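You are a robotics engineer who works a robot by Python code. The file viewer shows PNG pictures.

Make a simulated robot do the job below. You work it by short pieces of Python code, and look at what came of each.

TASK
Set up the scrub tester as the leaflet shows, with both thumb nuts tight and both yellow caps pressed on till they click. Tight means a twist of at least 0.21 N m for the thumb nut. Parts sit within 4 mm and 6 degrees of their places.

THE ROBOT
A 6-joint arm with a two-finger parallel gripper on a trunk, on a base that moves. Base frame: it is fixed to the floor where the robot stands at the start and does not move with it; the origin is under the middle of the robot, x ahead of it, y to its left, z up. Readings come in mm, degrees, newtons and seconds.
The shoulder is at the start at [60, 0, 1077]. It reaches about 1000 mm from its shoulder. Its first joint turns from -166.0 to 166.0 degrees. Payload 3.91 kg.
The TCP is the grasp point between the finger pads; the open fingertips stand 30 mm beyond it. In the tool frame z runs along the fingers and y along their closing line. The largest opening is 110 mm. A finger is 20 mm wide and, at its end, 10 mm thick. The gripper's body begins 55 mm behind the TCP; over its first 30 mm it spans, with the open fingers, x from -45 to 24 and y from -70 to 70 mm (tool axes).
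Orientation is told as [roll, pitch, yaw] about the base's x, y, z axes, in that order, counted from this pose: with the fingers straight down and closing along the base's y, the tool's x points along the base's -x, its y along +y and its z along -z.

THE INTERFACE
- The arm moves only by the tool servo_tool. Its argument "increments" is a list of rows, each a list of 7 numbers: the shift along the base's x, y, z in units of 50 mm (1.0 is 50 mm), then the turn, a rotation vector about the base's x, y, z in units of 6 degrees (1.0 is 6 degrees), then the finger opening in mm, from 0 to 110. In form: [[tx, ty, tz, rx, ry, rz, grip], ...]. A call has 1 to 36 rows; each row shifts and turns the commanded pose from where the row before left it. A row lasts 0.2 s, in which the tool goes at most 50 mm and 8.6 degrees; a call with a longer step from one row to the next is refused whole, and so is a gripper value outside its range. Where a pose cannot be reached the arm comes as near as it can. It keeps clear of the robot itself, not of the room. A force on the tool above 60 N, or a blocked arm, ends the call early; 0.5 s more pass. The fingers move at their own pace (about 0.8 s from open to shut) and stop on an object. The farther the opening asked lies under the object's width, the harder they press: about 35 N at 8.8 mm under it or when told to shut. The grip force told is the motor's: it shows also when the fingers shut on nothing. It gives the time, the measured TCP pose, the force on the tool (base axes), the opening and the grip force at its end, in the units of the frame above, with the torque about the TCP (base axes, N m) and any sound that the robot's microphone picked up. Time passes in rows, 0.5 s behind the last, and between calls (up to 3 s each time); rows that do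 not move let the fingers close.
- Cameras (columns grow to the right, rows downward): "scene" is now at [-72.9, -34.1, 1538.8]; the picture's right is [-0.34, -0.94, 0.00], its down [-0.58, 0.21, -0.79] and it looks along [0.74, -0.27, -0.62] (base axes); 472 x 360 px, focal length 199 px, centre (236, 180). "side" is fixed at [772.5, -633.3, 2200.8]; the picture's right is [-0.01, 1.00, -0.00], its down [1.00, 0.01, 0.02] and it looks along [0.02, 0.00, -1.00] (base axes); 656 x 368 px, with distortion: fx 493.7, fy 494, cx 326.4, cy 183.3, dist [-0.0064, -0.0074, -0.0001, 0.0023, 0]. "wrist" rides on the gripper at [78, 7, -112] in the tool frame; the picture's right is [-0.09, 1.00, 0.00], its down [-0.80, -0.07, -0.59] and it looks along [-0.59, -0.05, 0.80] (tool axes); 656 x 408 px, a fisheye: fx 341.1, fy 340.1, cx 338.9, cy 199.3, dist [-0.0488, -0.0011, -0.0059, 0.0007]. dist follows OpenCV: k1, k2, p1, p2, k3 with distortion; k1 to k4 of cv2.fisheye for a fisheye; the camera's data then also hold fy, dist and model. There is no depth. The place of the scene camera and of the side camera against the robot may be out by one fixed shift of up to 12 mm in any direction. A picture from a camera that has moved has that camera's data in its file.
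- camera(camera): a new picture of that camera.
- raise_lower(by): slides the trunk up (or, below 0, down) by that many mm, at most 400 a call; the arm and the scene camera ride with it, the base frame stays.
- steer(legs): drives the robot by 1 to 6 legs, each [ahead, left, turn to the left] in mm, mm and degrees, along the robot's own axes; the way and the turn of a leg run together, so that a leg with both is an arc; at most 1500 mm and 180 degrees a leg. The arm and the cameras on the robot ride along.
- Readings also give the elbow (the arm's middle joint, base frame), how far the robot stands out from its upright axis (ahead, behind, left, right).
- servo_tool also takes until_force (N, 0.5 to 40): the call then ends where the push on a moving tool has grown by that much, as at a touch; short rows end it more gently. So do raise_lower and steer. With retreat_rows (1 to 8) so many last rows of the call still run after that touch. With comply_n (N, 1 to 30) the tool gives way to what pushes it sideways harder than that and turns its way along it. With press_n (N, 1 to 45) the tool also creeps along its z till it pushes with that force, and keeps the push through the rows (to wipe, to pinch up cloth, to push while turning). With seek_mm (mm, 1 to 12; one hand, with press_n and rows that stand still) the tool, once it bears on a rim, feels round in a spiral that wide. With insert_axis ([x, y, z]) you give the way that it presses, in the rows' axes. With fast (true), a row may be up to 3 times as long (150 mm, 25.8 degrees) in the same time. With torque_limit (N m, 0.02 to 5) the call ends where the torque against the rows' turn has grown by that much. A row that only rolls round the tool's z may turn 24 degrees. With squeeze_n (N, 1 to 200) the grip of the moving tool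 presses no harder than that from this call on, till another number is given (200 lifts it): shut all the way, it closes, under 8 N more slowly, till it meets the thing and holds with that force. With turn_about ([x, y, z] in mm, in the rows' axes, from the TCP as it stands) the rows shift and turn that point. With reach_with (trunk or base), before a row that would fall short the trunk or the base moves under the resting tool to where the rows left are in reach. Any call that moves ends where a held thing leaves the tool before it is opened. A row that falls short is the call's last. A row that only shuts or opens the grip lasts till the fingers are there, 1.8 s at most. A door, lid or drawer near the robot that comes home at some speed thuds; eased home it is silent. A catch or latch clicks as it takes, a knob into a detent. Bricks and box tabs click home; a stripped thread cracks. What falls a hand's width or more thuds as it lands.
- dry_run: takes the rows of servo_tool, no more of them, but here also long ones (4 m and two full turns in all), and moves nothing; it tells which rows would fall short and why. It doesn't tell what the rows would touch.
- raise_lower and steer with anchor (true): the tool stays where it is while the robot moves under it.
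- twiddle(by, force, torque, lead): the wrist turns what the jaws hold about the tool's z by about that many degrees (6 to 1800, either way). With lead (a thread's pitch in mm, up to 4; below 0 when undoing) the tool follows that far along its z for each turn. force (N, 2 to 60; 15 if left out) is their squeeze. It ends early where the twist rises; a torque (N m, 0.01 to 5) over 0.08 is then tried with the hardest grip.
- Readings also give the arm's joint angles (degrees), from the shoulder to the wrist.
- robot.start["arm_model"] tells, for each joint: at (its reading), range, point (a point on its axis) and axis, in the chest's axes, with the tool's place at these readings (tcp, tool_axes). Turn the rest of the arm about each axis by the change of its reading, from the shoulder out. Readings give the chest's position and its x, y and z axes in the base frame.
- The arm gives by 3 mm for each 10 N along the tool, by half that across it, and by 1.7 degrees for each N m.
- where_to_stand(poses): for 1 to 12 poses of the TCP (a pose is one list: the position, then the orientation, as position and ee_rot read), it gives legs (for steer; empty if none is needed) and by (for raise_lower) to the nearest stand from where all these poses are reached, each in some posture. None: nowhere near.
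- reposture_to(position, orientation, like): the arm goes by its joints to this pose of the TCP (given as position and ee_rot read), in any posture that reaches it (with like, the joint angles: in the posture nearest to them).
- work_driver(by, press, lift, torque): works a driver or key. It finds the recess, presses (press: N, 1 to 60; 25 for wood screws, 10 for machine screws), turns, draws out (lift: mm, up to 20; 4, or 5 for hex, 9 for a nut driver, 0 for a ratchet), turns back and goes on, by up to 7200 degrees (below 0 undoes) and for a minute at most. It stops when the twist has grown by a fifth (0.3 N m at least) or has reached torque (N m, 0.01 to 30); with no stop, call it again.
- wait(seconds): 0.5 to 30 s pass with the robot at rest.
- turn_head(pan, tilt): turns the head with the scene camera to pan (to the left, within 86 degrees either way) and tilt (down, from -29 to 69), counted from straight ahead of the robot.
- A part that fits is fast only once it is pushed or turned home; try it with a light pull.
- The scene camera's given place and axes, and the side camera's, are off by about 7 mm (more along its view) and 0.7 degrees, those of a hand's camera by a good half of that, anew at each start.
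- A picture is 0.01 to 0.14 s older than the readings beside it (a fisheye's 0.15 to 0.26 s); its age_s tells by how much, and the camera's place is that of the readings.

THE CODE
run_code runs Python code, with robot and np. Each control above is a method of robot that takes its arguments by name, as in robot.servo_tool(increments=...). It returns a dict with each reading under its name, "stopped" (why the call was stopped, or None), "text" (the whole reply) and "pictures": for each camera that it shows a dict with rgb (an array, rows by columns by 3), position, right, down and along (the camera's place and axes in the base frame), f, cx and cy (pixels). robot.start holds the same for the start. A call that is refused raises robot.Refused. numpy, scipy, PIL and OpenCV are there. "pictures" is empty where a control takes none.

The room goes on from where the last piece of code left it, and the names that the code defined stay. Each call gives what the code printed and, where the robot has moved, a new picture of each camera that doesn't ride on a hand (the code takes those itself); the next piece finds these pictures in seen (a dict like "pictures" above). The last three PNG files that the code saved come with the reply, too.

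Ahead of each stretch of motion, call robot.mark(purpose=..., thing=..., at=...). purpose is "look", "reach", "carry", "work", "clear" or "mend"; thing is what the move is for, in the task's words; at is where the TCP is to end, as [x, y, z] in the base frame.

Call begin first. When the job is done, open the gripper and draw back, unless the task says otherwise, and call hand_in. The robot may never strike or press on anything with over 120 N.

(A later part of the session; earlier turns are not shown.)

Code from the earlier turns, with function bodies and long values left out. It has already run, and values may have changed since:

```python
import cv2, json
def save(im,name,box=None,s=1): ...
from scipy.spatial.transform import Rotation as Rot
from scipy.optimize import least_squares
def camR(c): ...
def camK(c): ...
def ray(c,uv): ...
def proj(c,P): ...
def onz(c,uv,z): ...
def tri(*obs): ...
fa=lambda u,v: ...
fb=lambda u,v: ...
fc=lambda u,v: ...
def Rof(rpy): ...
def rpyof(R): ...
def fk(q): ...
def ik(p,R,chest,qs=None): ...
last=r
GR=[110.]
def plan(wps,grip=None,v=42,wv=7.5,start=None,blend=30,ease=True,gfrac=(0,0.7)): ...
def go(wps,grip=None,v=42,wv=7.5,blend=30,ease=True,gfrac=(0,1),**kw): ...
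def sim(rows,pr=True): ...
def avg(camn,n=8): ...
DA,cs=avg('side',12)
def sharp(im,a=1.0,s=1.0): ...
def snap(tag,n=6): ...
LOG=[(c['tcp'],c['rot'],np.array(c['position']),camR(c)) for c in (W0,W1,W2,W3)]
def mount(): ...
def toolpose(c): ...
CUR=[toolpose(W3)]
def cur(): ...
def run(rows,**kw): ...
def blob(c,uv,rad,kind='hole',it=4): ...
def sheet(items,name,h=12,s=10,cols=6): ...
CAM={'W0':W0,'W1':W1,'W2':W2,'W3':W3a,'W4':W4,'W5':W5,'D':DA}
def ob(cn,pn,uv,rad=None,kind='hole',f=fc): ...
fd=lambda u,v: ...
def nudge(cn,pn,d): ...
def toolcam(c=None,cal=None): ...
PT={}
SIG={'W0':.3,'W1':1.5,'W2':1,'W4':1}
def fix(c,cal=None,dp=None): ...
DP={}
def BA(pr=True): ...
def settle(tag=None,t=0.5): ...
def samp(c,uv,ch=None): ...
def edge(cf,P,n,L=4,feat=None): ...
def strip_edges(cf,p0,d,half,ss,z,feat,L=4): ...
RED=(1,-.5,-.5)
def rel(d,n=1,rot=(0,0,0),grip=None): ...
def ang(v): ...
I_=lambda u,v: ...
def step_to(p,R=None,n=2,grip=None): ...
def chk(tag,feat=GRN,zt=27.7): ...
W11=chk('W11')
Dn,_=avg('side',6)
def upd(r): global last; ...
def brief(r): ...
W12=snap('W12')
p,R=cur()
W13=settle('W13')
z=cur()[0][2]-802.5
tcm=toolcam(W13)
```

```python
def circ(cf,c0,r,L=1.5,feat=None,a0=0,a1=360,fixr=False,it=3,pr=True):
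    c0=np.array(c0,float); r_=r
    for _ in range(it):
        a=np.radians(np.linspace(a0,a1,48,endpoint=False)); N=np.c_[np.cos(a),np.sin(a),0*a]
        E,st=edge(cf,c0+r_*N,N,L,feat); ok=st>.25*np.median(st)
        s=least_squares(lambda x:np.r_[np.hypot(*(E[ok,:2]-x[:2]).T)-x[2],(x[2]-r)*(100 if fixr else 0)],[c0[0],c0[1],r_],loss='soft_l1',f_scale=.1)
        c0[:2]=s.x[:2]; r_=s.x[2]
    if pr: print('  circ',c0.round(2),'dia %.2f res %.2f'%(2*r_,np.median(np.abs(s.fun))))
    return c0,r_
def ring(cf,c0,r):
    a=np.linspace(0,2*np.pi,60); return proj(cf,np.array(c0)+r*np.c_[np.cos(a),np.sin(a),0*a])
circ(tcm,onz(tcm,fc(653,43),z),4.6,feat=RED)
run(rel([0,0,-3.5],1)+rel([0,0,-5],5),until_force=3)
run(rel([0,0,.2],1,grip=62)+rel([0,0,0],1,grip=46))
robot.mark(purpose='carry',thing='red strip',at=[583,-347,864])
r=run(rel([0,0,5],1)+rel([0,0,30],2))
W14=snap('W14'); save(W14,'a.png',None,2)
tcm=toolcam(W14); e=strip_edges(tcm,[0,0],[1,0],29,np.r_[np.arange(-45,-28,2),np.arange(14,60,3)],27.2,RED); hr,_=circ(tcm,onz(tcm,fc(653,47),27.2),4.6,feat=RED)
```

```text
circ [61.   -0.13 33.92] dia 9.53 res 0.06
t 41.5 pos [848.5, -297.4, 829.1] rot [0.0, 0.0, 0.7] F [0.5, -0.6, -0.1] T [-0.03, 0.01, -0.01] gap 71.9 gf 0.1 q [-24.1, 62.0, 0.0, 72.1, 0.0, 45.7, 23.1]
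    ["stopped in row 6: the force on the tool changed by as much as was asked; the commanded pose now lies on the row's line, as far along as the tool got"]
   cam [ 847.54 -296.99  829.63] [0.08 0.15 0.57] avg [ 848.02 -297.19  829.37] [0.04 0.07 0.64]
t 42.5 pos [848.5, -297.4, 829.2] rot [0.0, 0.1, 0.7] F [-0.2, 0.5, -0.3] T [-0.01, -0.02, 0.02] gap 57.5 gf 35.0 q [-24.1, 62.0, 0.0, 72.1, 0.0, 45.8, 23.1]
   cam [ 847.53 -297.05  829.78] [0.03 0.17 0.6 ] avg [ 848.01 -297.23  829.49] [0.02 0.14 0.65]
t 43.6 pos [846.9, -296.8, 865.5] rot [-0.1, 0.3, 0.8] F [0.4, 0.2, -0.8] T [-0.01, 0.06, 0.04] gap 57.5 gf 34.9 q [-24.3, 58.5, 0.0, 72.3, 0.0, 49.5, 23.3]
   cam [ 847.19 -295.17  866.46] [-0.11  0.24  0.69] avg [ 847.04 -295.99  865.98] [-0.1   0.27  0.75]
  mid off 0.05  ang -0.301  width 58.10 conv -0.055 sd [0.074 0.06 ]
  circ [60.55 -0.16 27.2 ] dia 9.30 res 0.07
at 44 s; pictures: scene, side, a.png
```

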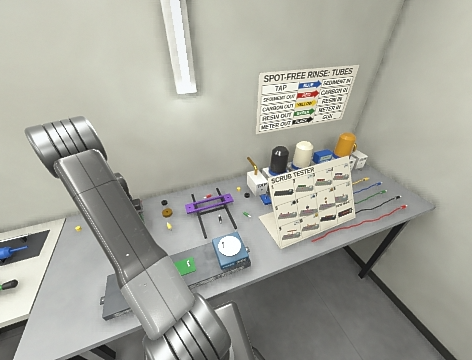

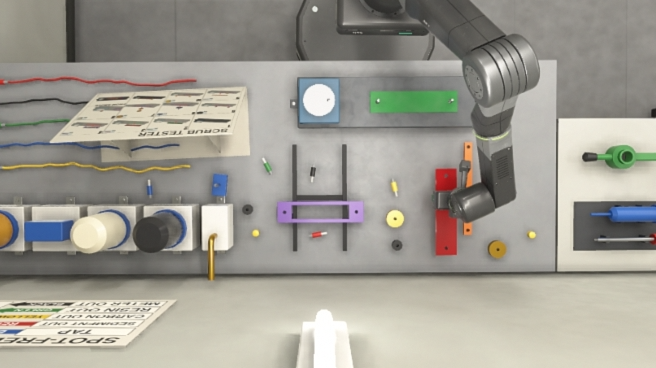

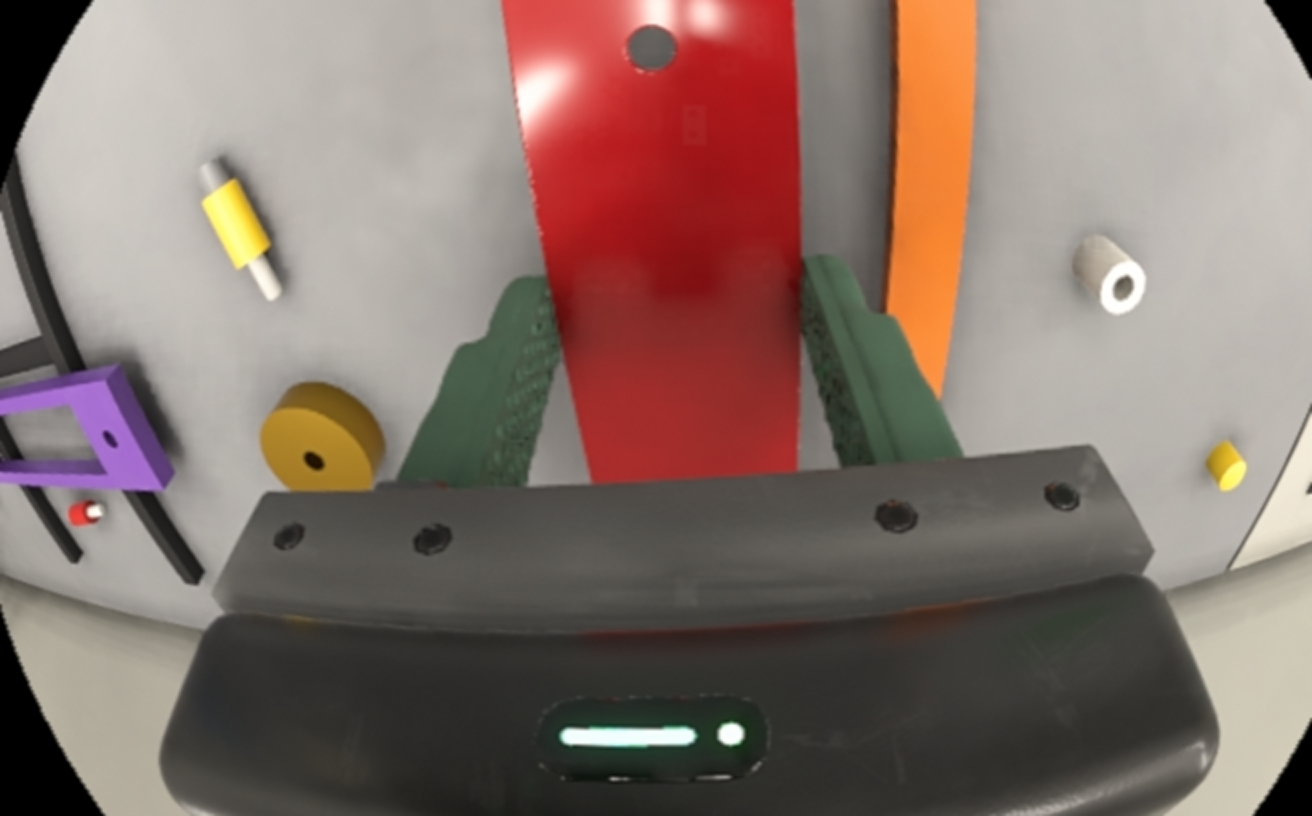

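```python
CMD=[np.array([847.8,-297.2,864.6]),Rof([0,.06,.66])]
def run(rows,**kw):
    for i in range(0,len(rows),36):
        rr=rows[i:i+36]; r=robot.servo_tool(increments=rr,**kw); GR[0]=rr[-1][6]
        import re
        m=re.search(r'row (\d+)',r['stopped'] or ''); k=int(m.group(1)) if m else len(rr)
        for x in rr[:k]:
            CMD[0]=CMD[0]+np.array(x[:3])*50; CMD[1]=Rot.from_rotvec(np.array(x[3:6])*6,degrees=True).as_matrix()@CMD[1]
        if r['stopped']:break
    upd(r)
    if r['stopped'] or 'press_n' in kw:
        d=np.array(rr[k-1][:3]) if 'press_n' not in kw else CMD[1][:,2]
        if np.linalg.norm(d)>0: d=d/np.linalg.norm(d); CMD[0]=CMD[0]+d*((cur()[0]-CMD[0])@d)
    print('   cmd',CMD[0].round(2),rpyof(CMD[1]).round(2))
    return r
def sync(): CMD[0],CMD[1]=cur()
def go(wps,grip=None,v=42,wv=7.5,blend=25,ease=True,gfrac=(0,1),**kw): return run(plan(wps,grip,v,wv,(CMD[0].copy(),CMD[1].copy()),blend,ease,gfrac),**kw)
Rg=Rof([0,0,-89.6]); pg=np.array([582.4,-287.2,0])-Rg@hr; pg[2]=893; print(pg)
go([((820,-302,925),[0,0,-8]),((pg[0],pg[1],935),Rg),(pg,Rg)],blend=15)
W15=chk('W15',RED,27.2); save(W15,'b.png',(297,0,357,55),14)
Dn,_=avg('side',6);save(Dn,'a.png',(360,75,500,130),10)
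```

```text
[ 582.986 -347.752  893.   ]
t 46.9 pos [583.7, -348.5, 894.6] rot [-0.1, 0.2, -89.3] F [-0.3, -0.3, -2.5] T [0.06, -0.01, 0.02] gap 57.5 gf 34.7 q [-34.8, 36.8, 0.0, 120.4, 0.3, 22.8, 123.5]
   cam [ 583.87 -348.38  895.48] [  0.04   0.05 -89.2 ] avg [ 583.78 -348.44  895.04] [ -0.03   0.13 -89.25]
   cmd [ 582.99 -347.75  893.  ] [  0.    0.  -89.6]
t 47.4 pos [583.6, -348.7, 895.1] rot [0.0, 0.2, -89.2] F [0.0, 0.4, -1.5] T [0.03, 0.01, -0.01] gap 57.5 gf 35.1 q [-34.8, 36.7, 0.0, 120.4, 0.3, 22.8, 123.4]
    ['mean force: [0.3, -0.1, -1.59]']
   cam [ 583.76 -348.59  895.95] [  0.06   0.06 -89.17] avg [ 583.68 -348.65  895.52] [  0.03   0.13 -89.18]
  mid off 0.98  ang 0.114  width 140.07 conv 0.058 sd [0.048 0.06 ]
  mid off 0.24  ang 0.422  width 58.22 conv 0.205 sd [0.072 0.066]
at 47 s; pictures: scene, side, b.png, a.png
```

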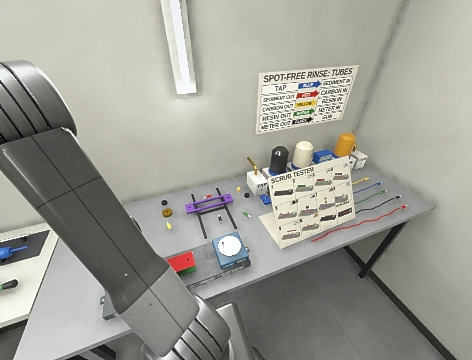

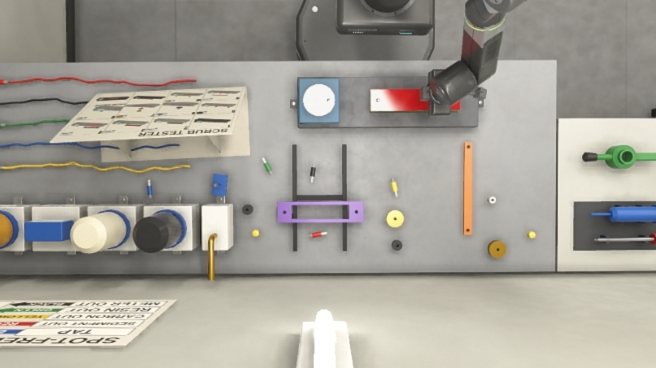

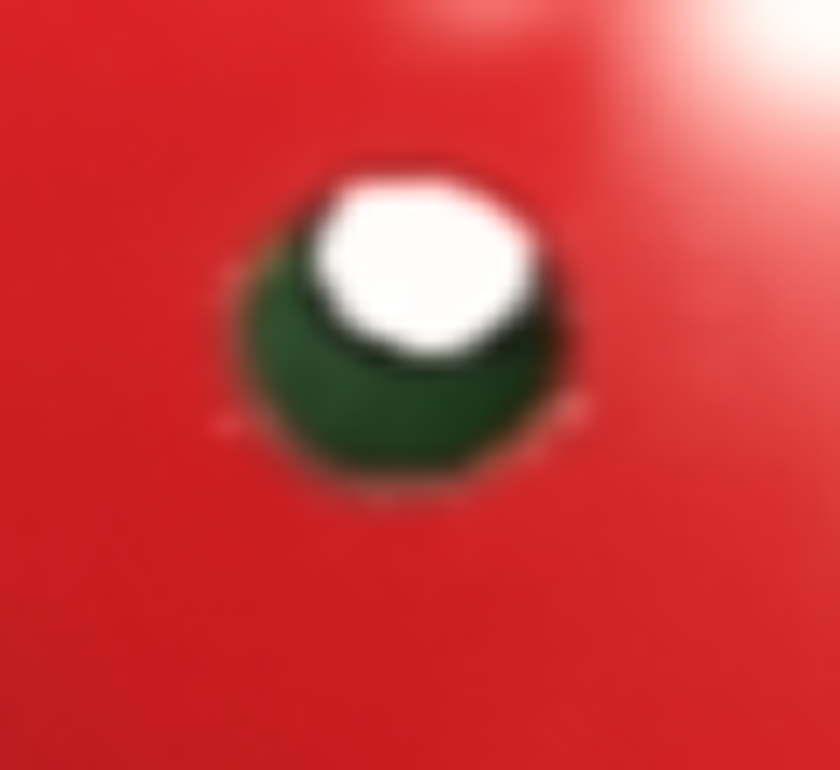

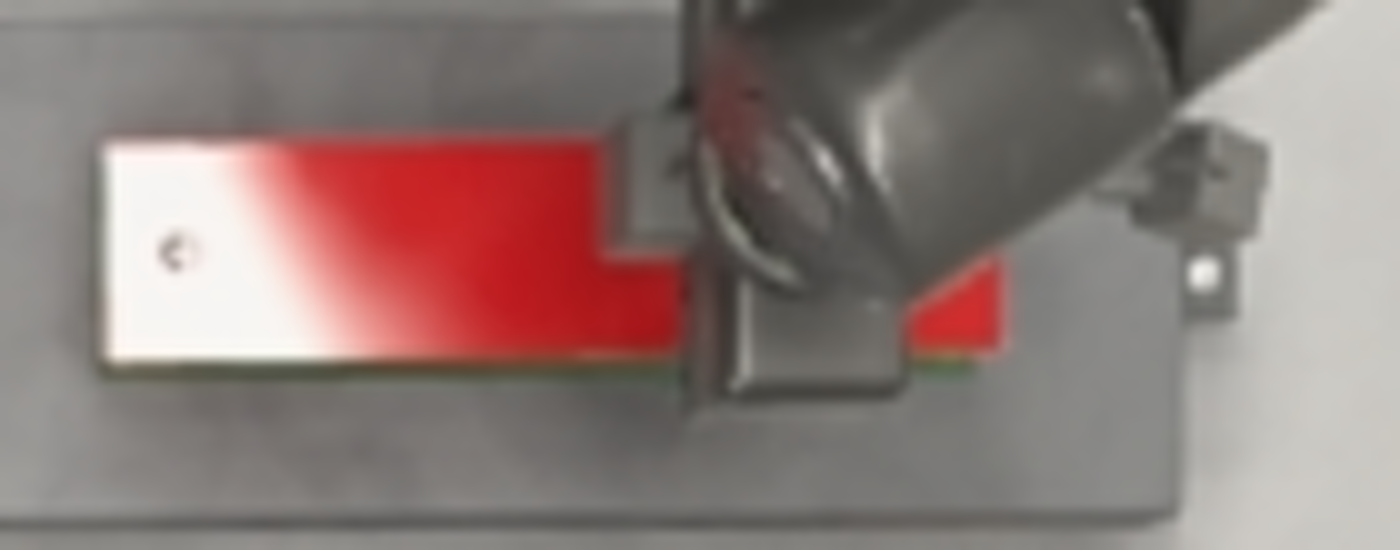

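```python
def offs(c,h,uv,ztop,r=3.2,a0=0,a1=360,fit=True):
    """world shift that brings the held point h over the pin top seen at uv"""
    p,R=cur(); d=toolcam(c); d['position']=p+R@d['position']; d['right'],d['down'],d['along']=(R@camR(d)).T
    T=onz(d,uv,ztop)
    if fit: T,_=circ(d,T,r,L=1,a0=a0,a1=a1)
    o=T-(p+R@np.array(h)); print('  target',T.round(2),'shift',o.round(2)); return o
o=offs(W15,hr,(326.8,17.4),859.5,fit=False)
run(rel([.35,o[1]*.85,-3],1,(0,0,-.2))+rel([0,0,-10],5),until_force=5)
W16=chk('W16',RED,27.2); save(W16,'b.png',(297,0,357,55),14)
```

```text
target [ 583.06 -285.99  859.5 ] shift [ 0.4   2.05 -8.96]
t 49.1 pos [581.4, -347.5, 881.8] rot [-0.1, 0.1, -89.7] F [-0.5, -0.3, -1.3] T [0.05, -0.01, -0.03] gap 57.5 gf 35.4 q [-35.3, 39.2, 0.0, 120.4, 0.2, 20.4, 124.5]
   cam [ 582.9  -346.44  881.29] [ -0.06  -0.02 -89.66] avg [ 582.15 -346.97  881.54] [ -0.08   0.04 -89.68]
   cmd [ 583.34 -346.01  880.  ] [  0.    0.  -89.8]
t 49.6 pos [581.6, -347.7, 881.9] rot [-0.2, 0.2, -89.7] F [-0.5, 0.0, -1.9] T [0.0, 0.01, 0.0] gap 57.5 gf 35.0 q [-35.2, 39.2, 0.0, 120.4, 0.5, 20.4, 124.1]
    ['mean force: [0.16, 0.4, -1.5]']
   cam [ 583.44 -347.07  881.34] [ -0.03   0.18 -89.72] avg [ 582.52 -347.38  881.62] [ -0.11   0.19 -89.71]
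  mid off 1.17  ang 0.059  width 139.30 conv -0.094 sd [0.053 0.053]
  mid off 0.62  ang -0.137  width 57.98 conv 0.134 sd [0.061 0.076]
at 50 s; pictures: scene, side, b.png
```

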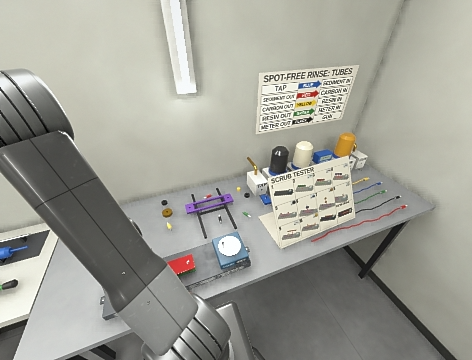

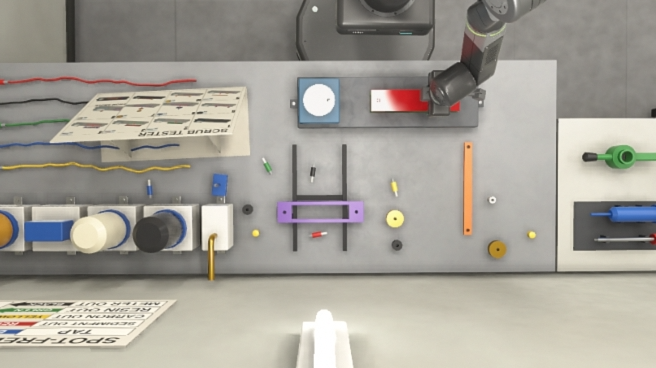

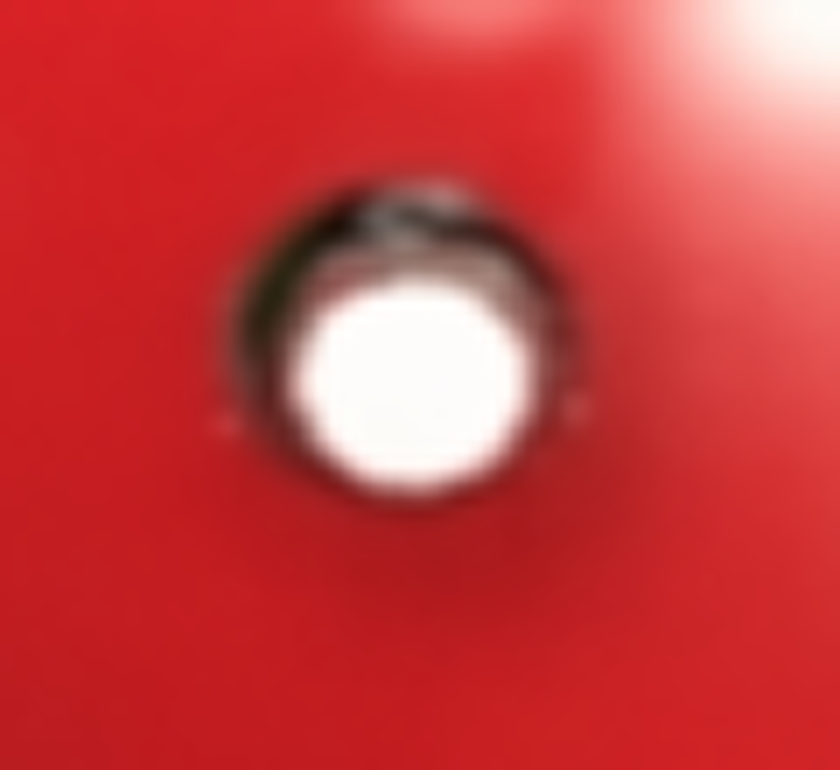

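```python
run(rel([0,-.3,-15],4)+rel([0,0,-6],4),until_force=5)
W17=snap('W17'); save(W17,'a.png',None,2)
CAM['W14']=W14;SIG['W14']=.8
for k in ('W0','W5b','W6','W8','W9','W13'):SIG[k]=.6
ob('W13','pL',(75,483),7,'dark');ob('W14','pL',(110,438),7,'dark');ob('W14','wR',(314,460),8,'dark');ob('W13','sp',(1173,335),7.5,'dark');ob('W14','sp',(1124,287),7.5,'dark');ob('D','sp',(1063,699),2.6,'dark',fd);ob('W13','rN',(653,43))
BA(['pL','pR','sp','wR','wL','sL','sR','oN','oF'])
cf=fix(W14,None,DP['W14'])
def overlay(cf,curves,name,box=None,s=4):
    box=box or (0,0,cf['rgb'].shape[1],cf['rgb'].shape[0])
    im=cv2.resize(np.asarray(cf['rgb'])[box[1]:box[3],box[0]:box[2]].astype(np.uint8),None,fx=s,fy=s,interpolation=cv2.INTER_CUBIC)
    for k,cv_ in enumerate(curves):
        q=(np.atleast_2d(cv_)-box[:2]+.5)*s-.5
        cv2.polylines(im,[np.round(q*16).astype(np.int32)],False,[(0,255,255),(255,0,255),(255,255,0)][k%3],1,cv2.LINE_AA,4)
    save(im,name)
def rect(cf,c,a,L,Wd,z):
    d=np.array([np.cos(np.radians(a)),np.sin(np.radians(a)),0]);n=np.array([-d[1],d[0],0]);c=np.array([c[0],c[1],z])
    K=[c+sx*L/2*d+sy*Wd/2*n for sx,sy in((1,1),(1,-1),(-1,-1),(-1,1),(1,1))]
    return proj(cf,np.vstack([np.linspace(K[i],K[i+1],20) for i in range(4)]))
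pc=(PT['pL']+PT['pR'])/2; pa=ang(PT['pR']-PT['pL']); print(pc,pa)
Df=fix(DA); hb=onz(Df,fd(200,688),812); hl=onz(Df,fd(323,689),812);print(hb,hl)
overlay(cf,[rect(cf,pc,pa,240,60,pc[2]),rect(cf,pc,pa,240,60,812),rect(cf,hb,pa,128,12,812),rect(cf,hl,pa,12,300,812)],'b.png',(0,100,130,310),6)
```

```text
t 51.6 pos [584.2, -349.2, 864.2] rot [-0.2, 0.1, -89.7] F [0.6, 0.4, -1.7] T [0.05, 0.03, -0.01] gap 57.5 gf 34.7 q [-34.9, 42.4, 0.0, 120.3, 0.5, 17.3, 123.8]
    ["stopped in row 7: the force on the tool changed by as much as was asked; the commanded pose now lies on the row's line, as far along as the tool got"]
   cam [ 584.33 -348.16  863.24] [ -0.04   0.2  -89.72] avg [ 584.27 -348.68  863.72] [ -0.12   0.15 -89.71]
   cmd [ 583.34 -346.31  863.72] [  0.    0.  -89.8]
cost 46.3 W [-2.11  -0.401  0.885 -0.118  0.339 -0.502] [0.513 0.188 0.929 0.142 0.106 0.109] 
D [ 4.217 -3.392 -1.506  0.47  -0.035 -0.31 ] I [-0.042  0.682 -1.993 -0.182  0.166] [0.177 0.865 0.476 0.133 0.6  ] F [ 1.019 -0.03  -0.177] rms 0.16 0.32
{'W0': [-0.33, 0.29, -0.36], 'W1': [0.62, -2.69, 0.56], 'W2': [0.45, 1.33, 0.91], 'W4': [0.8, 0.07, -1.1], 'W5b': [0.23, 1.11, -0.13], 'W6': [-0.3, -0.42, 0.06], 'W9': [0.04, 0.4, -0.22], 'W8': [-0.95, -1.75, 0.87], 'W13': [0.66, 0.63, 0.1], 'W14': [-0.05, -2.36, -0.39]}
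oF [ 940.72 -225.94  807.64] [('W1', [0.0, -0.1]), ('D', [-0.0, 0.0])]
oN [ 705.45 -227.55  807.63] [('W0', [0.2, -0.3]), ('W1', [-0.0, -0.1]), ('W2', [0.1, 0.1]), ('D', [-0.0, 0.0]), ('W8', [-0.1, 0.1])]
pL [ 889.04 -542.52  825.26] [('D', [0.0, -0.1]), ('W0', [0.2, 0.2]), ('W5b', [0.1, 0.1]), ('W9', [0.0, -0.0]), ('W13', [0.1, 0.0]), ('W14', [-0.1, -0.1])]
pR [ 891.78 -742.48  826.1 ] [('W1', [-0.1, 0.1]), ('D', [-0.0, 0.1]), ('W5b', [-0.2, -0.2])]
sL [ 582.3  -287.84  858.85] [('W0', [0.2, 0.2]), ('W2', [-0.2, 0.1]), ('W4', [0.1, 0.0]), ('D', [-0.0, 0.0]), ('W5b', [0.1, 0.1]), ('W9', [-0.0, -0.1]), ('W8', [-0.2, -0.3])]
sR [ 584.65 -487.83  858.84] [('W0', [-0.0, 0.4]), ('W2', [-0.2, -0.0]), ('W4', [0.0, 0.0]), ('D', [0.0, -0.1]), ('W5b', [-0.1, -0.0])]
sp [ 853.97 -161.56  820.54] [('W13', [0.0, -0.0]), ('W14', [-0.1, 0.1]), ('D', [0.0, -0.0])]
wL [ 993.64 -143.17  817.02] [('W1', [-0.0, 0.3]), ('D', [0.0, -0.1])]
wR [ 908.74 -433.37  817.03] [('W1', [0.1, 0.1]), ('D', [-0.1, -0.0]), ('W9', [-0.1, -0.1]), ('W14', [0.0, 0.0])]
[ 890.41  -642.497  825.68 ] -89.21539936161372
[ 851.022 -644.048  812.   ] [ 851.136 -574.955  812.   ]
at 52 s; pictures: scene, side, a.png, b.png
```

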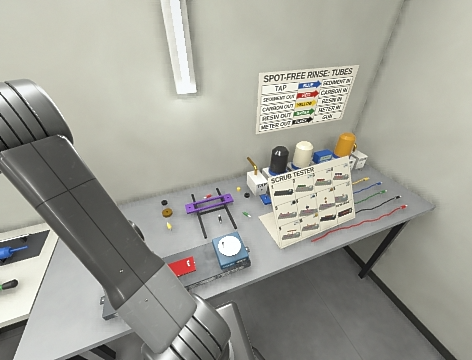

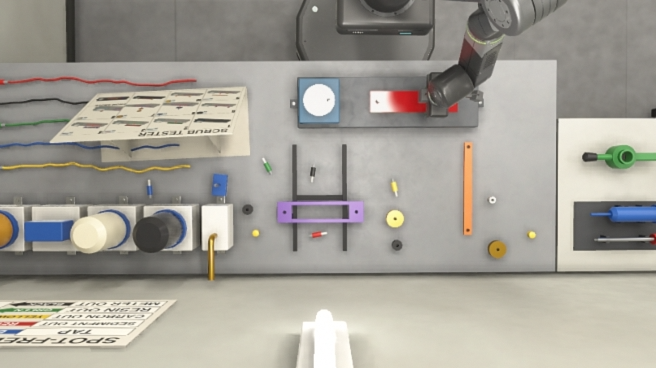

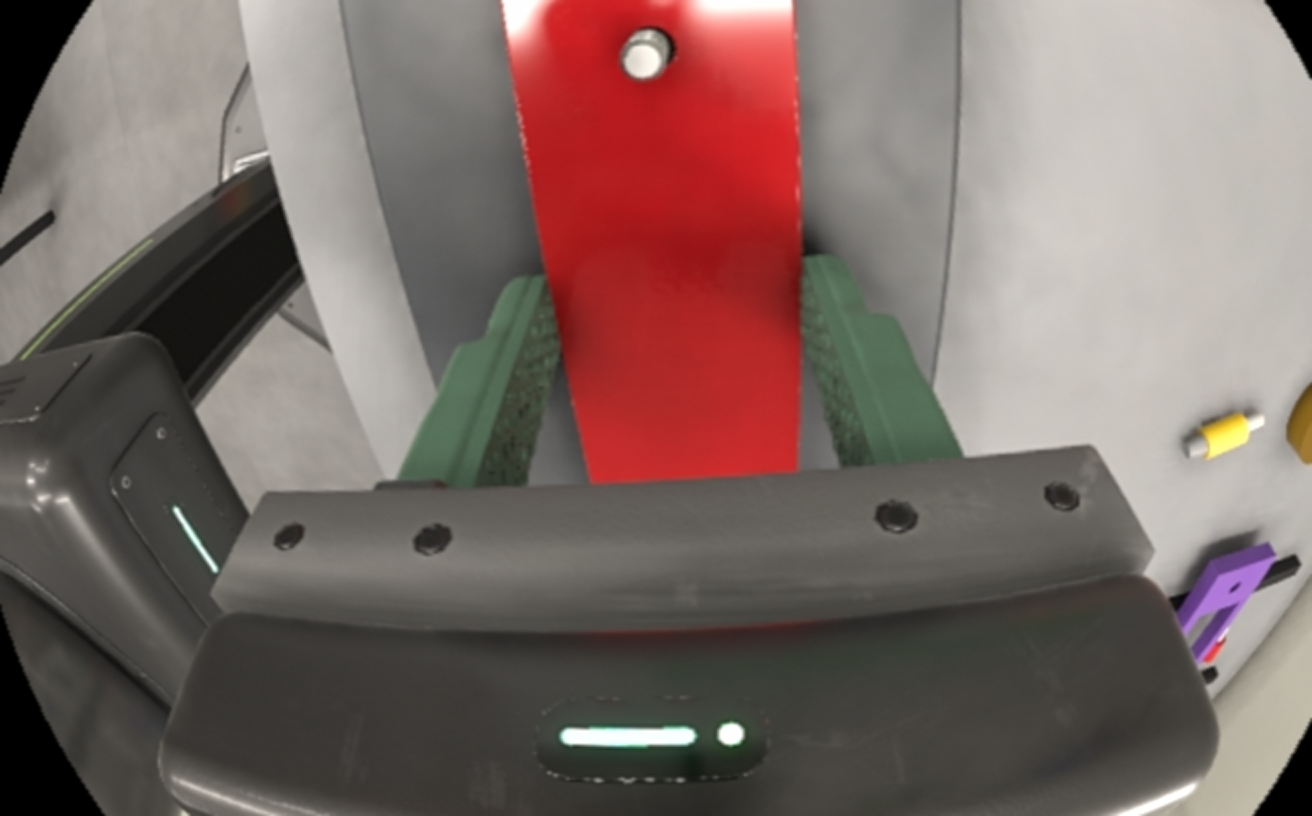

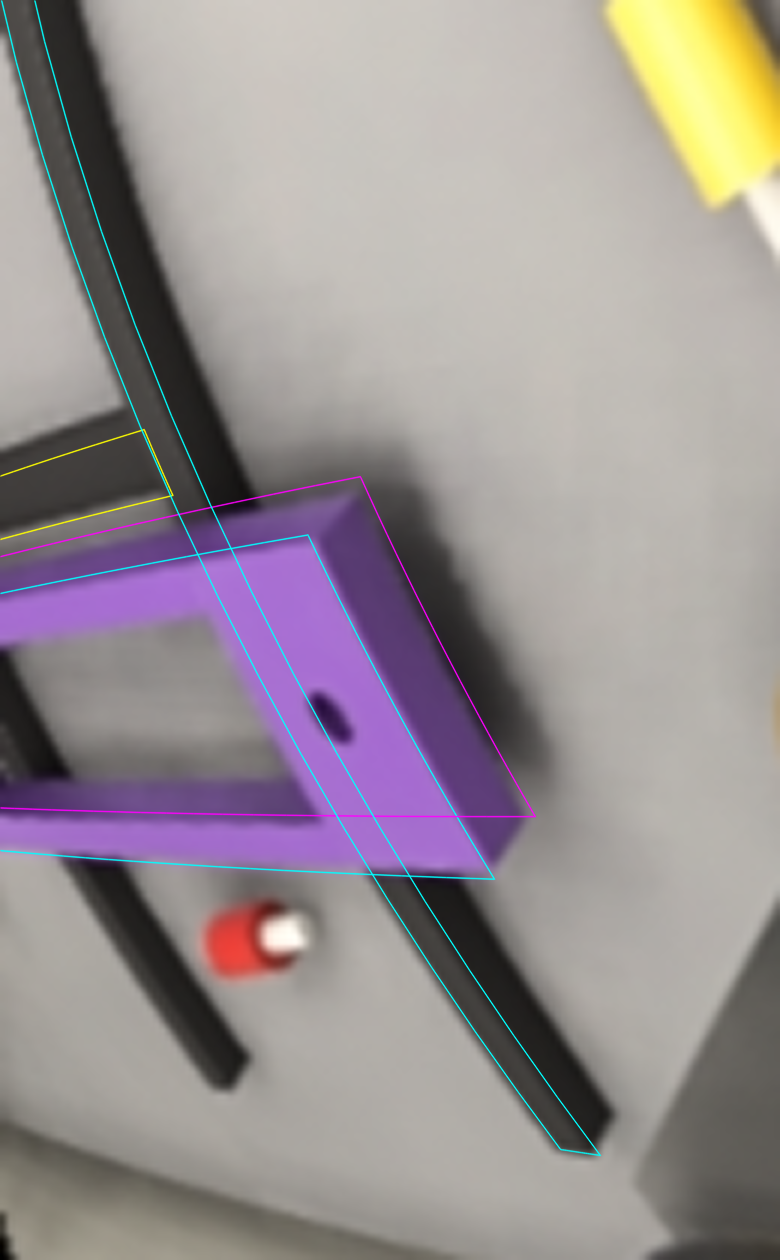

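```python
robot.mark(purpose='clear',thing='red strip',at=[583,-347,910])
run(rel([0,0,0],1,grip=72))
robot.mark(purpose='reach',thing='purple frame',at=[890,-603,847])
p=CMD[0]
go([((p[0],p[1],920),None),((889.9,-603,905),[0,0,-89.25]),((889.9,-603,860),None)],blend=22)
W18=settle('W18'); save(W18,'a.png',None,2)
PUR=(.3,-1,.7)
z=cur()[0][2]-825.8
tcm=toolcam(W18); e=strip_edges(tcm,[0,0],[1,0],29,np.arange(-45,60,3),z,PUR,3); circ(tcm,onz(tcm,fc(653,43),z),4.6,L=2.5)
```

```text
t 52.1 pos [582.8, -347.1, 864.3] rot [-0.2, 0.1, -89.7] F [-0.1, -0.5, 0.0] T [-0.01, 0.02, -0.01] gap 72.0 gf 0.0 q [-35.0, 42.5, 0.0, 120.4, 0.4, 17.1, 124.0]
    ['mean force: [0.4, -0.02, -0.01]']
   cam [ 582.29 -347.76  864.03] [ -0.05   0.13 -89.68] avg [ 582.54 -347.43  864.16] [ -0.12   0.12 -89.69]
   cmd [ 583.34 -346.31  863.72] [  0.    0.  -89.8]
t 55.9 pos [888.2, -603.7, 859.5] rot [0.1, 0.3, -89.2] F [0.3, -0.6, -0.5] T [0.03, 0.02, -0.01] gap 72.0 gf 0.1 q [5.9, 61.6, 0.0, 66.2, 0.2, 52.1, 82.9]
   cam [ 889.28 -602.83  859.  ] [  0.01   0.09 -89.23] avg [ 888.74 -603.26  859.25] [  0.06   0.2  -89.22]
   cmd [ 889.9 -603.   860. ] [  0.     0.   -89.25]
t 56.4 pos [888.2, -603.7, 859.6] rot [0.1, 0.3, -89.2] F [-0.7, 1.1, 0.3] T [0.03, -0.06, 0.0] gap 72.0 gf 0.0 q [5.9, 61.6, 0.0, 66.2, 0.2, 52.1, 82.9]
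    ['mean force: [0.09, 0.42, 0.4]']
   cam [ 889.26 -602.84  859.01] [  0.01   0.11 -89.21] avg [ 888.73 -603.27  859.3 ] [  0.06   0.2  -89.21]
  mid off 0.95  ang 0.235  width 57.06 conv 0.062 sd [0.068 0.068]
  circ [61.76  1.05 33.5 ] dia 9.35 res 0.10
at 56 s; pictures: scene, side, a.png
```

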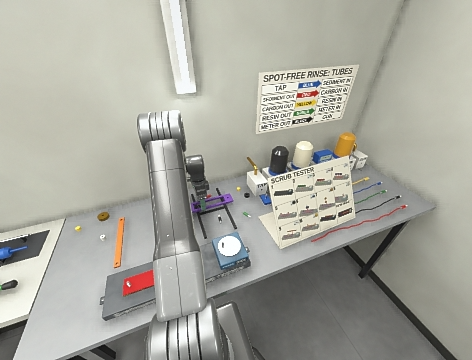

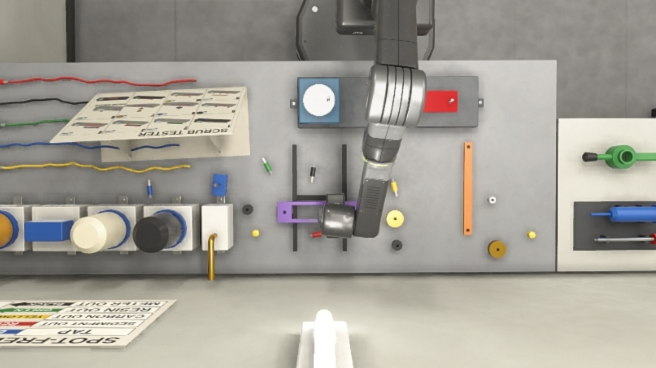

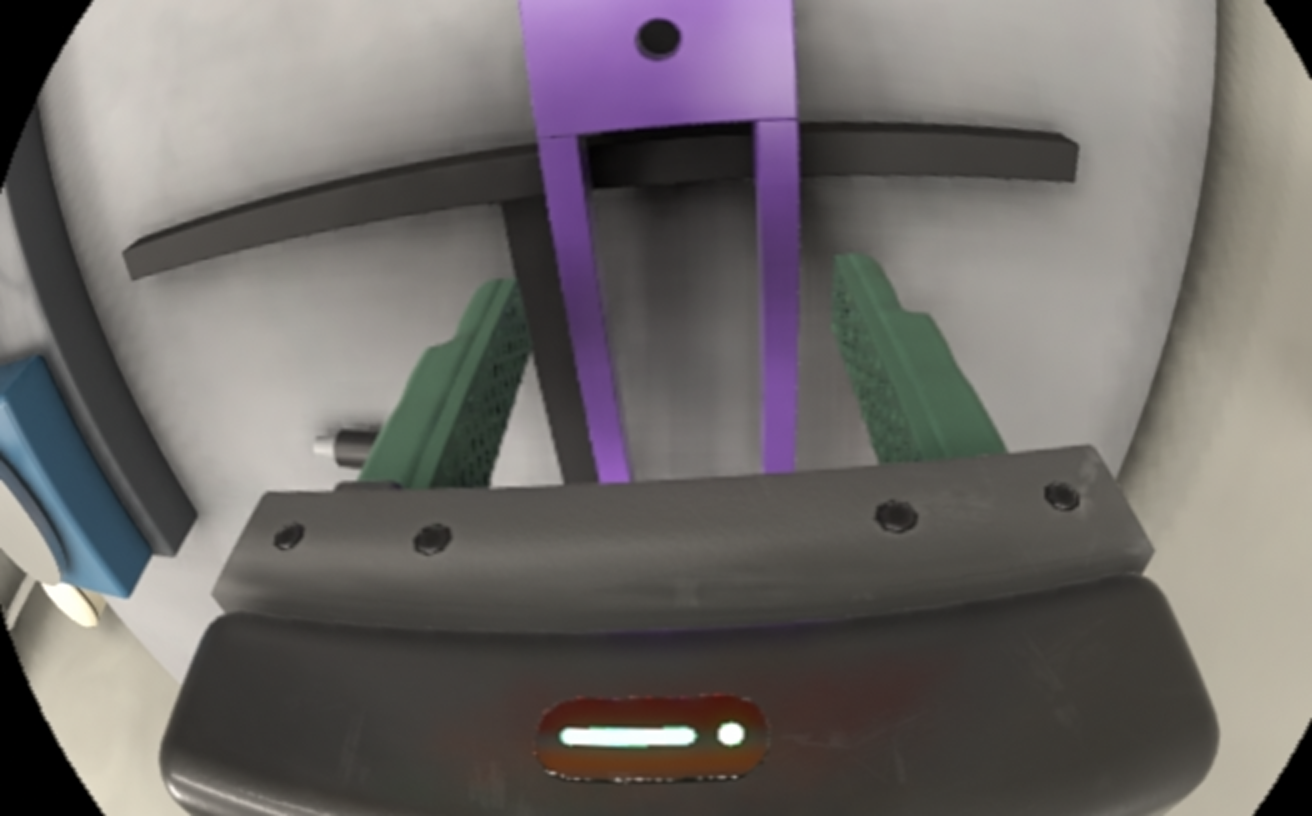

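```python
run(rel([.8,1.5,-7],1,(0,0,-.2))+rel([0,0,-6.5],2),until_force=4)
run(rel([0,0,0],1,grip=46))
robot.mark(purpose='carry',thing='purple frame',at=[583,-347,868])
r=run(rel([0,0,5],1)+rel([0,0,30],2))
W19=snap('W19'); save(W19,'a.png',None,2)
tcm=toolcam(W19); zt=21; e=strip_edges(tcm,[0,0],[1,0],29,np.r_[np.arange(-40,-28,2),np.arange(14,36,2)],zt,PUR,3); e=strip_edges(tcm,[60,0],[1,0],29,np.arange(-18,6,1),zt,PUR,3);hp,_=circ(tcm,onz(tcm,fc(653,49),zt),4.6,L=2.5)
```

```text
t 57.6 pos [889.3, -601.8, 847.0] rot [0.0, 0.3, -89.2] F [0.1, 0.7, -0.2] T [0.03, 0.04, 0.02] gap 72.0 gf 0.0 q [5.8, 62.9, 0.0, 65.9, 0.2, 51.1, 83.0]
   cam [ 889.95 -601.12  847.35] [  0.05   0.28 -89.11] avg [ 889.62 -601.46  847.18] [  0.02   0.29 -89.16]
   cmd [ 890.7 -601.5  846.5] [  0.     0.   -89.45]
t 58.4 pos [889.1, -601.6, 847.2] rot [-0.1, 0.3, -89.1] F [0.9, -1.0, 0.2] T [0.12, 0.02, 0.03] gap 57.3 gf 35.4 q [5.8, 62.8, 0.0, 65.9, 0.2, 51.2, 83.0]
    ['mean force: [0.1, 0.16, 0.04]']
   cam [ 889.69 -600.85  847.56] [ -0.03   0.28 -89.11] avg [ 889.39 -601.23  847.38] [ -0.07   0.29 -89.11]
   cmd [ 890.7 -601.5  846.5] [  0.     0.   -89.45]
t 59.4 pos [890.0, -601.5, 881.6] rot [-0.3, 0.1, -89.3] F [0.7, -0.3, -2.9] T [0.09, 0.02, 0.0] gap 57.3 gf 35.3 q [5.7, 59.6, 0.0, 66.0, 0.0, 54.6, 83.2]
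   cam [ 889.77 -601.77  881.49] [ -0.22   0.06 -89.23] avg [ 889.88 -601.64  881.54] [ -0.26   0.08 -89.26]
   cmd [ 890.7 -601.5  881.5] [  0.     0.   -89.45]
  mid off 0.09  ang 0.055  width 56.94 conv -0.120 sd [0.025 0.055]
  mid off 0.32  ang 0.112  width 56.82 conv -1.050 sd [0.055 0.045]
  circ [60.77  0.13 21.  ] dia 9.80 res 0.03
at 59 s; pictures: scene, side, a.png
```

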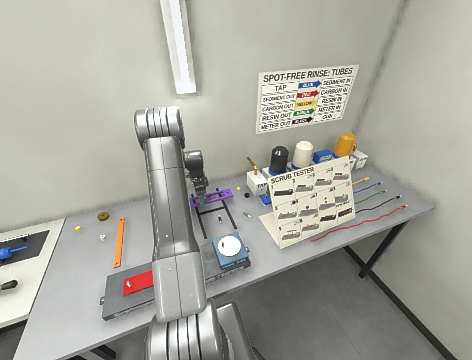

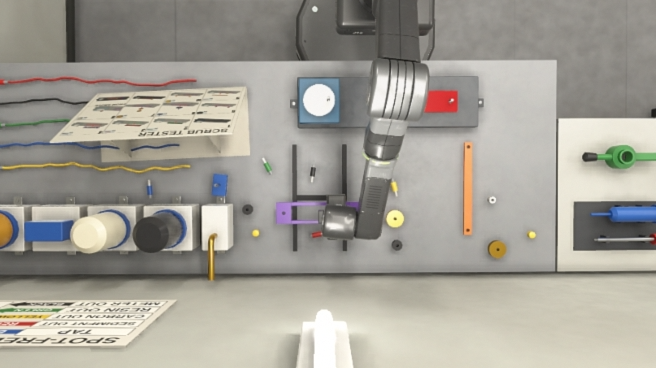

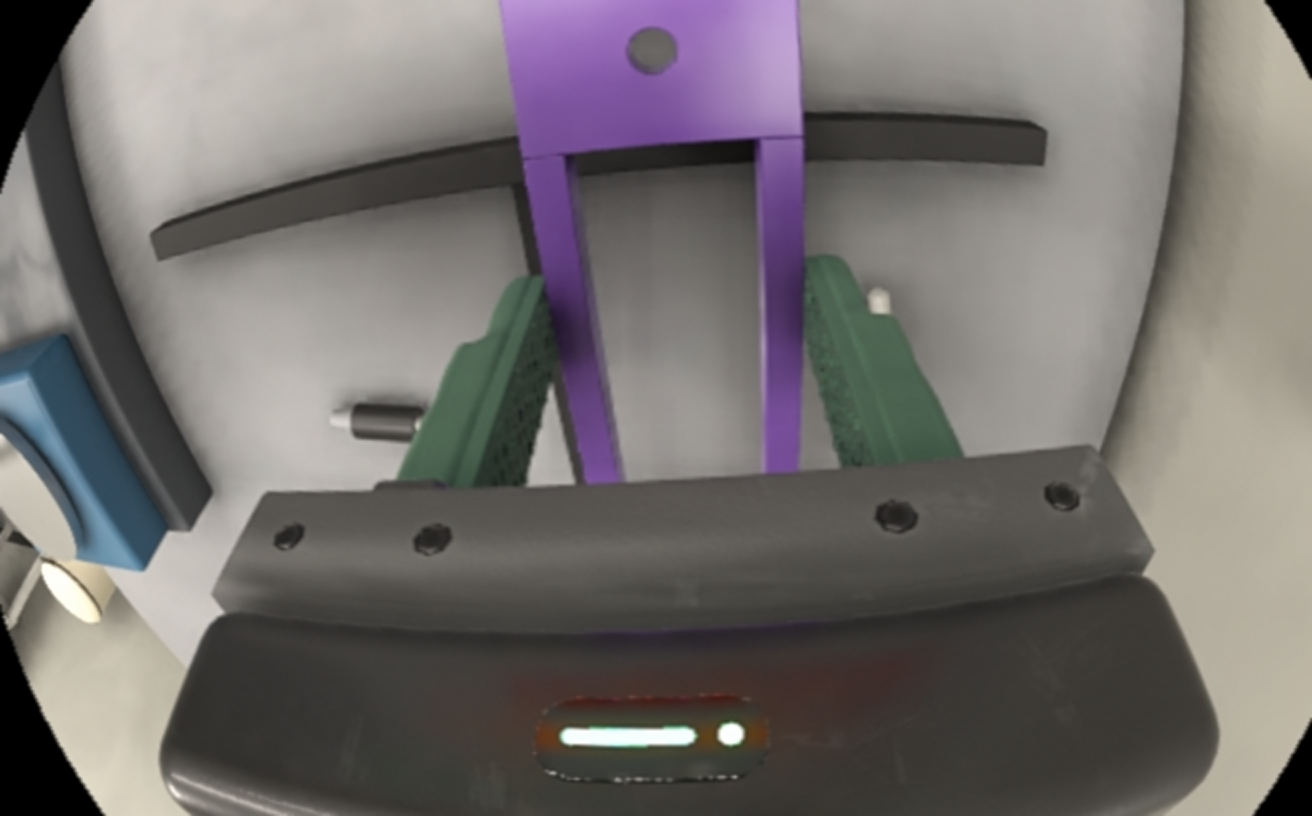

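```python
zt=23.3; hp,_=circ(tcm,onz(tcm,fc(653,49),zt),4.9,L=1.5)
Rg=Rof([0,0,-89.45])
go([((865,-570,940),None),((583.3,-346.5,942),Rg),((583.3,-346.5,898),Rg)],blend=15)
def chkp(tag):
    c=settle(tag); p,R=cur()
    a=strip_edges(fix(c),PT['sL'],PT['sR']-PT['sL'],69.7,np.arange(-5,66,2),828.5,None)
    b=strip_edges(fix(c),PT['sL'],PT['sR']-PT['sL'],29,np.r_[np.arange(0,45,2),np.arange(88,100,2)],p[2]-zt,PUR,2.5)
    return c
W20=chkp('W20'); save(W20,'b.png',(297,0,357,55),14)
Dn,_=avg('side',6);save(Dn,'a.png',(360,75,500,130),10)
```

```text
circ [60.51  0.02 23.3 ] dia 9.97 res 0.03
t 63.2 pos [584.7, -344.8, 899.9] rot [-0.2, 0.0, -89.3] F [0.3, -0.2, -2.6] T [0.12, 0.03, -0.03] gap 57.3 gf 34.9 q [-35.4, 36.1, 0.0, 119.7, 0.4, 24.2, 123.9]
   cam [ 585.33 -343.77  899.41] [ -0.24   0.12 -89.22] avg [ 585.02 -344.28  899.66] [ -0.22   0.06 -89.26]
   cmd [ 583.3 -346.5  898. ] [  0.     0.   -89.45]
t 63.7 pos [584.5, -344.4, 899.8] rot [-0.2, 0.0, -89.3] F [0.3, -1.2, -2.6] T [0.14, -0.04, -0.01] gap 57.3 gf 35.0 q [-35.5, 36.2, 0.0, 119.8, 0.4, 24.2, 124.0]
    ['mean force: [0.18, 0.26, -2.47]']
   cam [ 585.12 -343.44  899.25] [ -0.24   0.1  -89.22] avg [ 584.81 -343.92  899.53] [ -0.22   0.05 -89.26]
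  mid off 1.54  ang 0.089  width 139.46 conv -0.156 sd [0.049 0.061]
  mid off 2.00  ang -0.069  width 57.91 conv 0.036 sd [0.019 0.036]
at 64 s; pictures: scene, side, b.png, a.png
```

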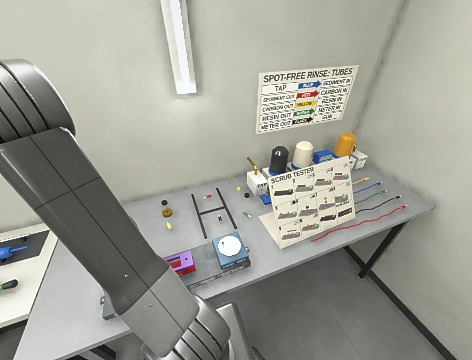

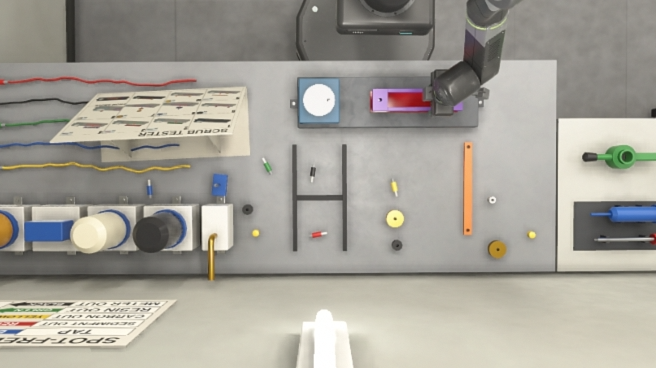

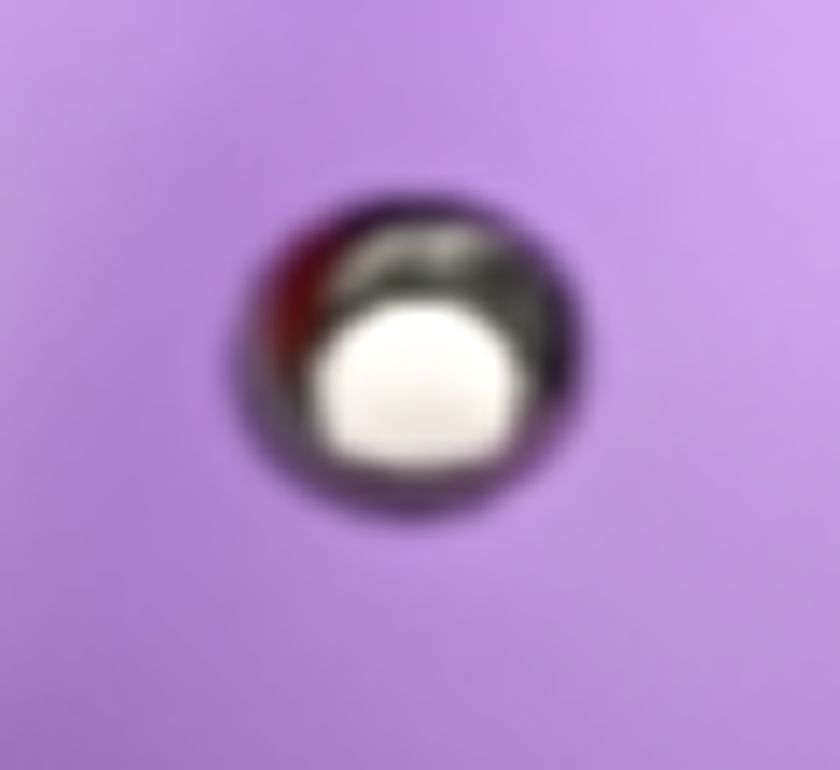

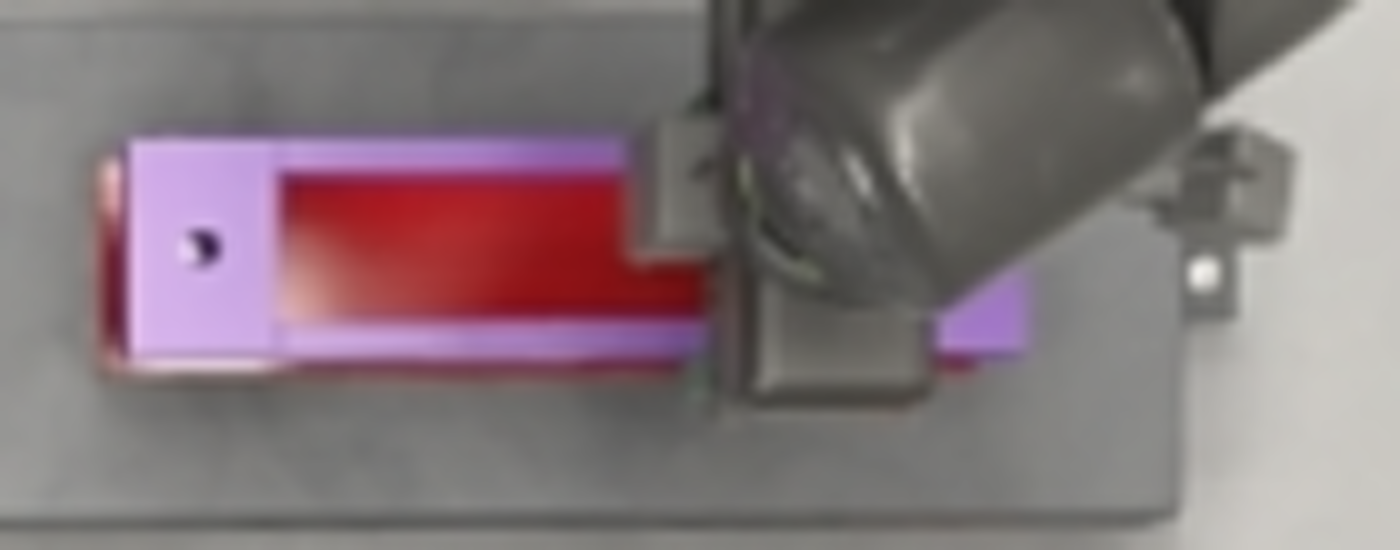

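```python
o=offs(W20,hp,(297+418.5/14-.5,395.5/14-.5),859.5,fit=False)
run(rel([o[0],o[1],-2],1,(0,0,.05))+rel([0,0,-10],5),until_force=5)
W21=chkp('W21'); save(W21,'b.png',(297,0,357,55),14)
```

```text
target [ 583.41 -286.66  859.5 ] shift [ -0.55  -3.26 -16.78]
t 65.2 pos [582.2, -348.7, 892.7] rot [-0.2, 0.0, -89.3] F [-0.5, 1.5, -1.5] T [0.13, 0.02, -0.01] gap 57.3 gf 34.9 q [-35.0, 37.2, 0.0, 120.3, 0.5, 22.6, 123.4]
    ["stopped in row 5: the force on the tool changed by as much as was asked; the commanded pose now lies on the row's line, as far along as the tool got"]
   cam [ 582.28 -349.26  892.97] [ -0.23   0.08 -89.26] avg [ 582.24 -348.98  892.84] [ -0.22   0.04 -89.28]
   cmd [ 582.75 -349.76  892.84] [  0.    0.  -89.4]
t 65.7 pos [582.2, -348.7, 892.6] rot [-0.2, 0.1, -89.3] F [0.8, 3.2, -2.0] T [0.13, -0.05, -0.05] gap 57.3 gf 35.0 q [-34.9, 37.2, 0.0, 120.3, 0.5, 22.6, 123.3]
    ['mean force: [-0.24, 2.61, -1.87]']
   cam [ 582.32 -349.3   892.93] [ -0.21   0.1  -89.26] avg [ 582.26 -349.    892.77] [ -0.21   0.1  -89.28]
  mid off 0.19  ang 0.085  width 139.56 conv -0.064 sd [0.05  0.056]
  mid off -0.62  ang -0.019  width 58.11 conv -0.080 sd [0.055 0.049]
at 66 s; pictures: scene, side, b.png
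```

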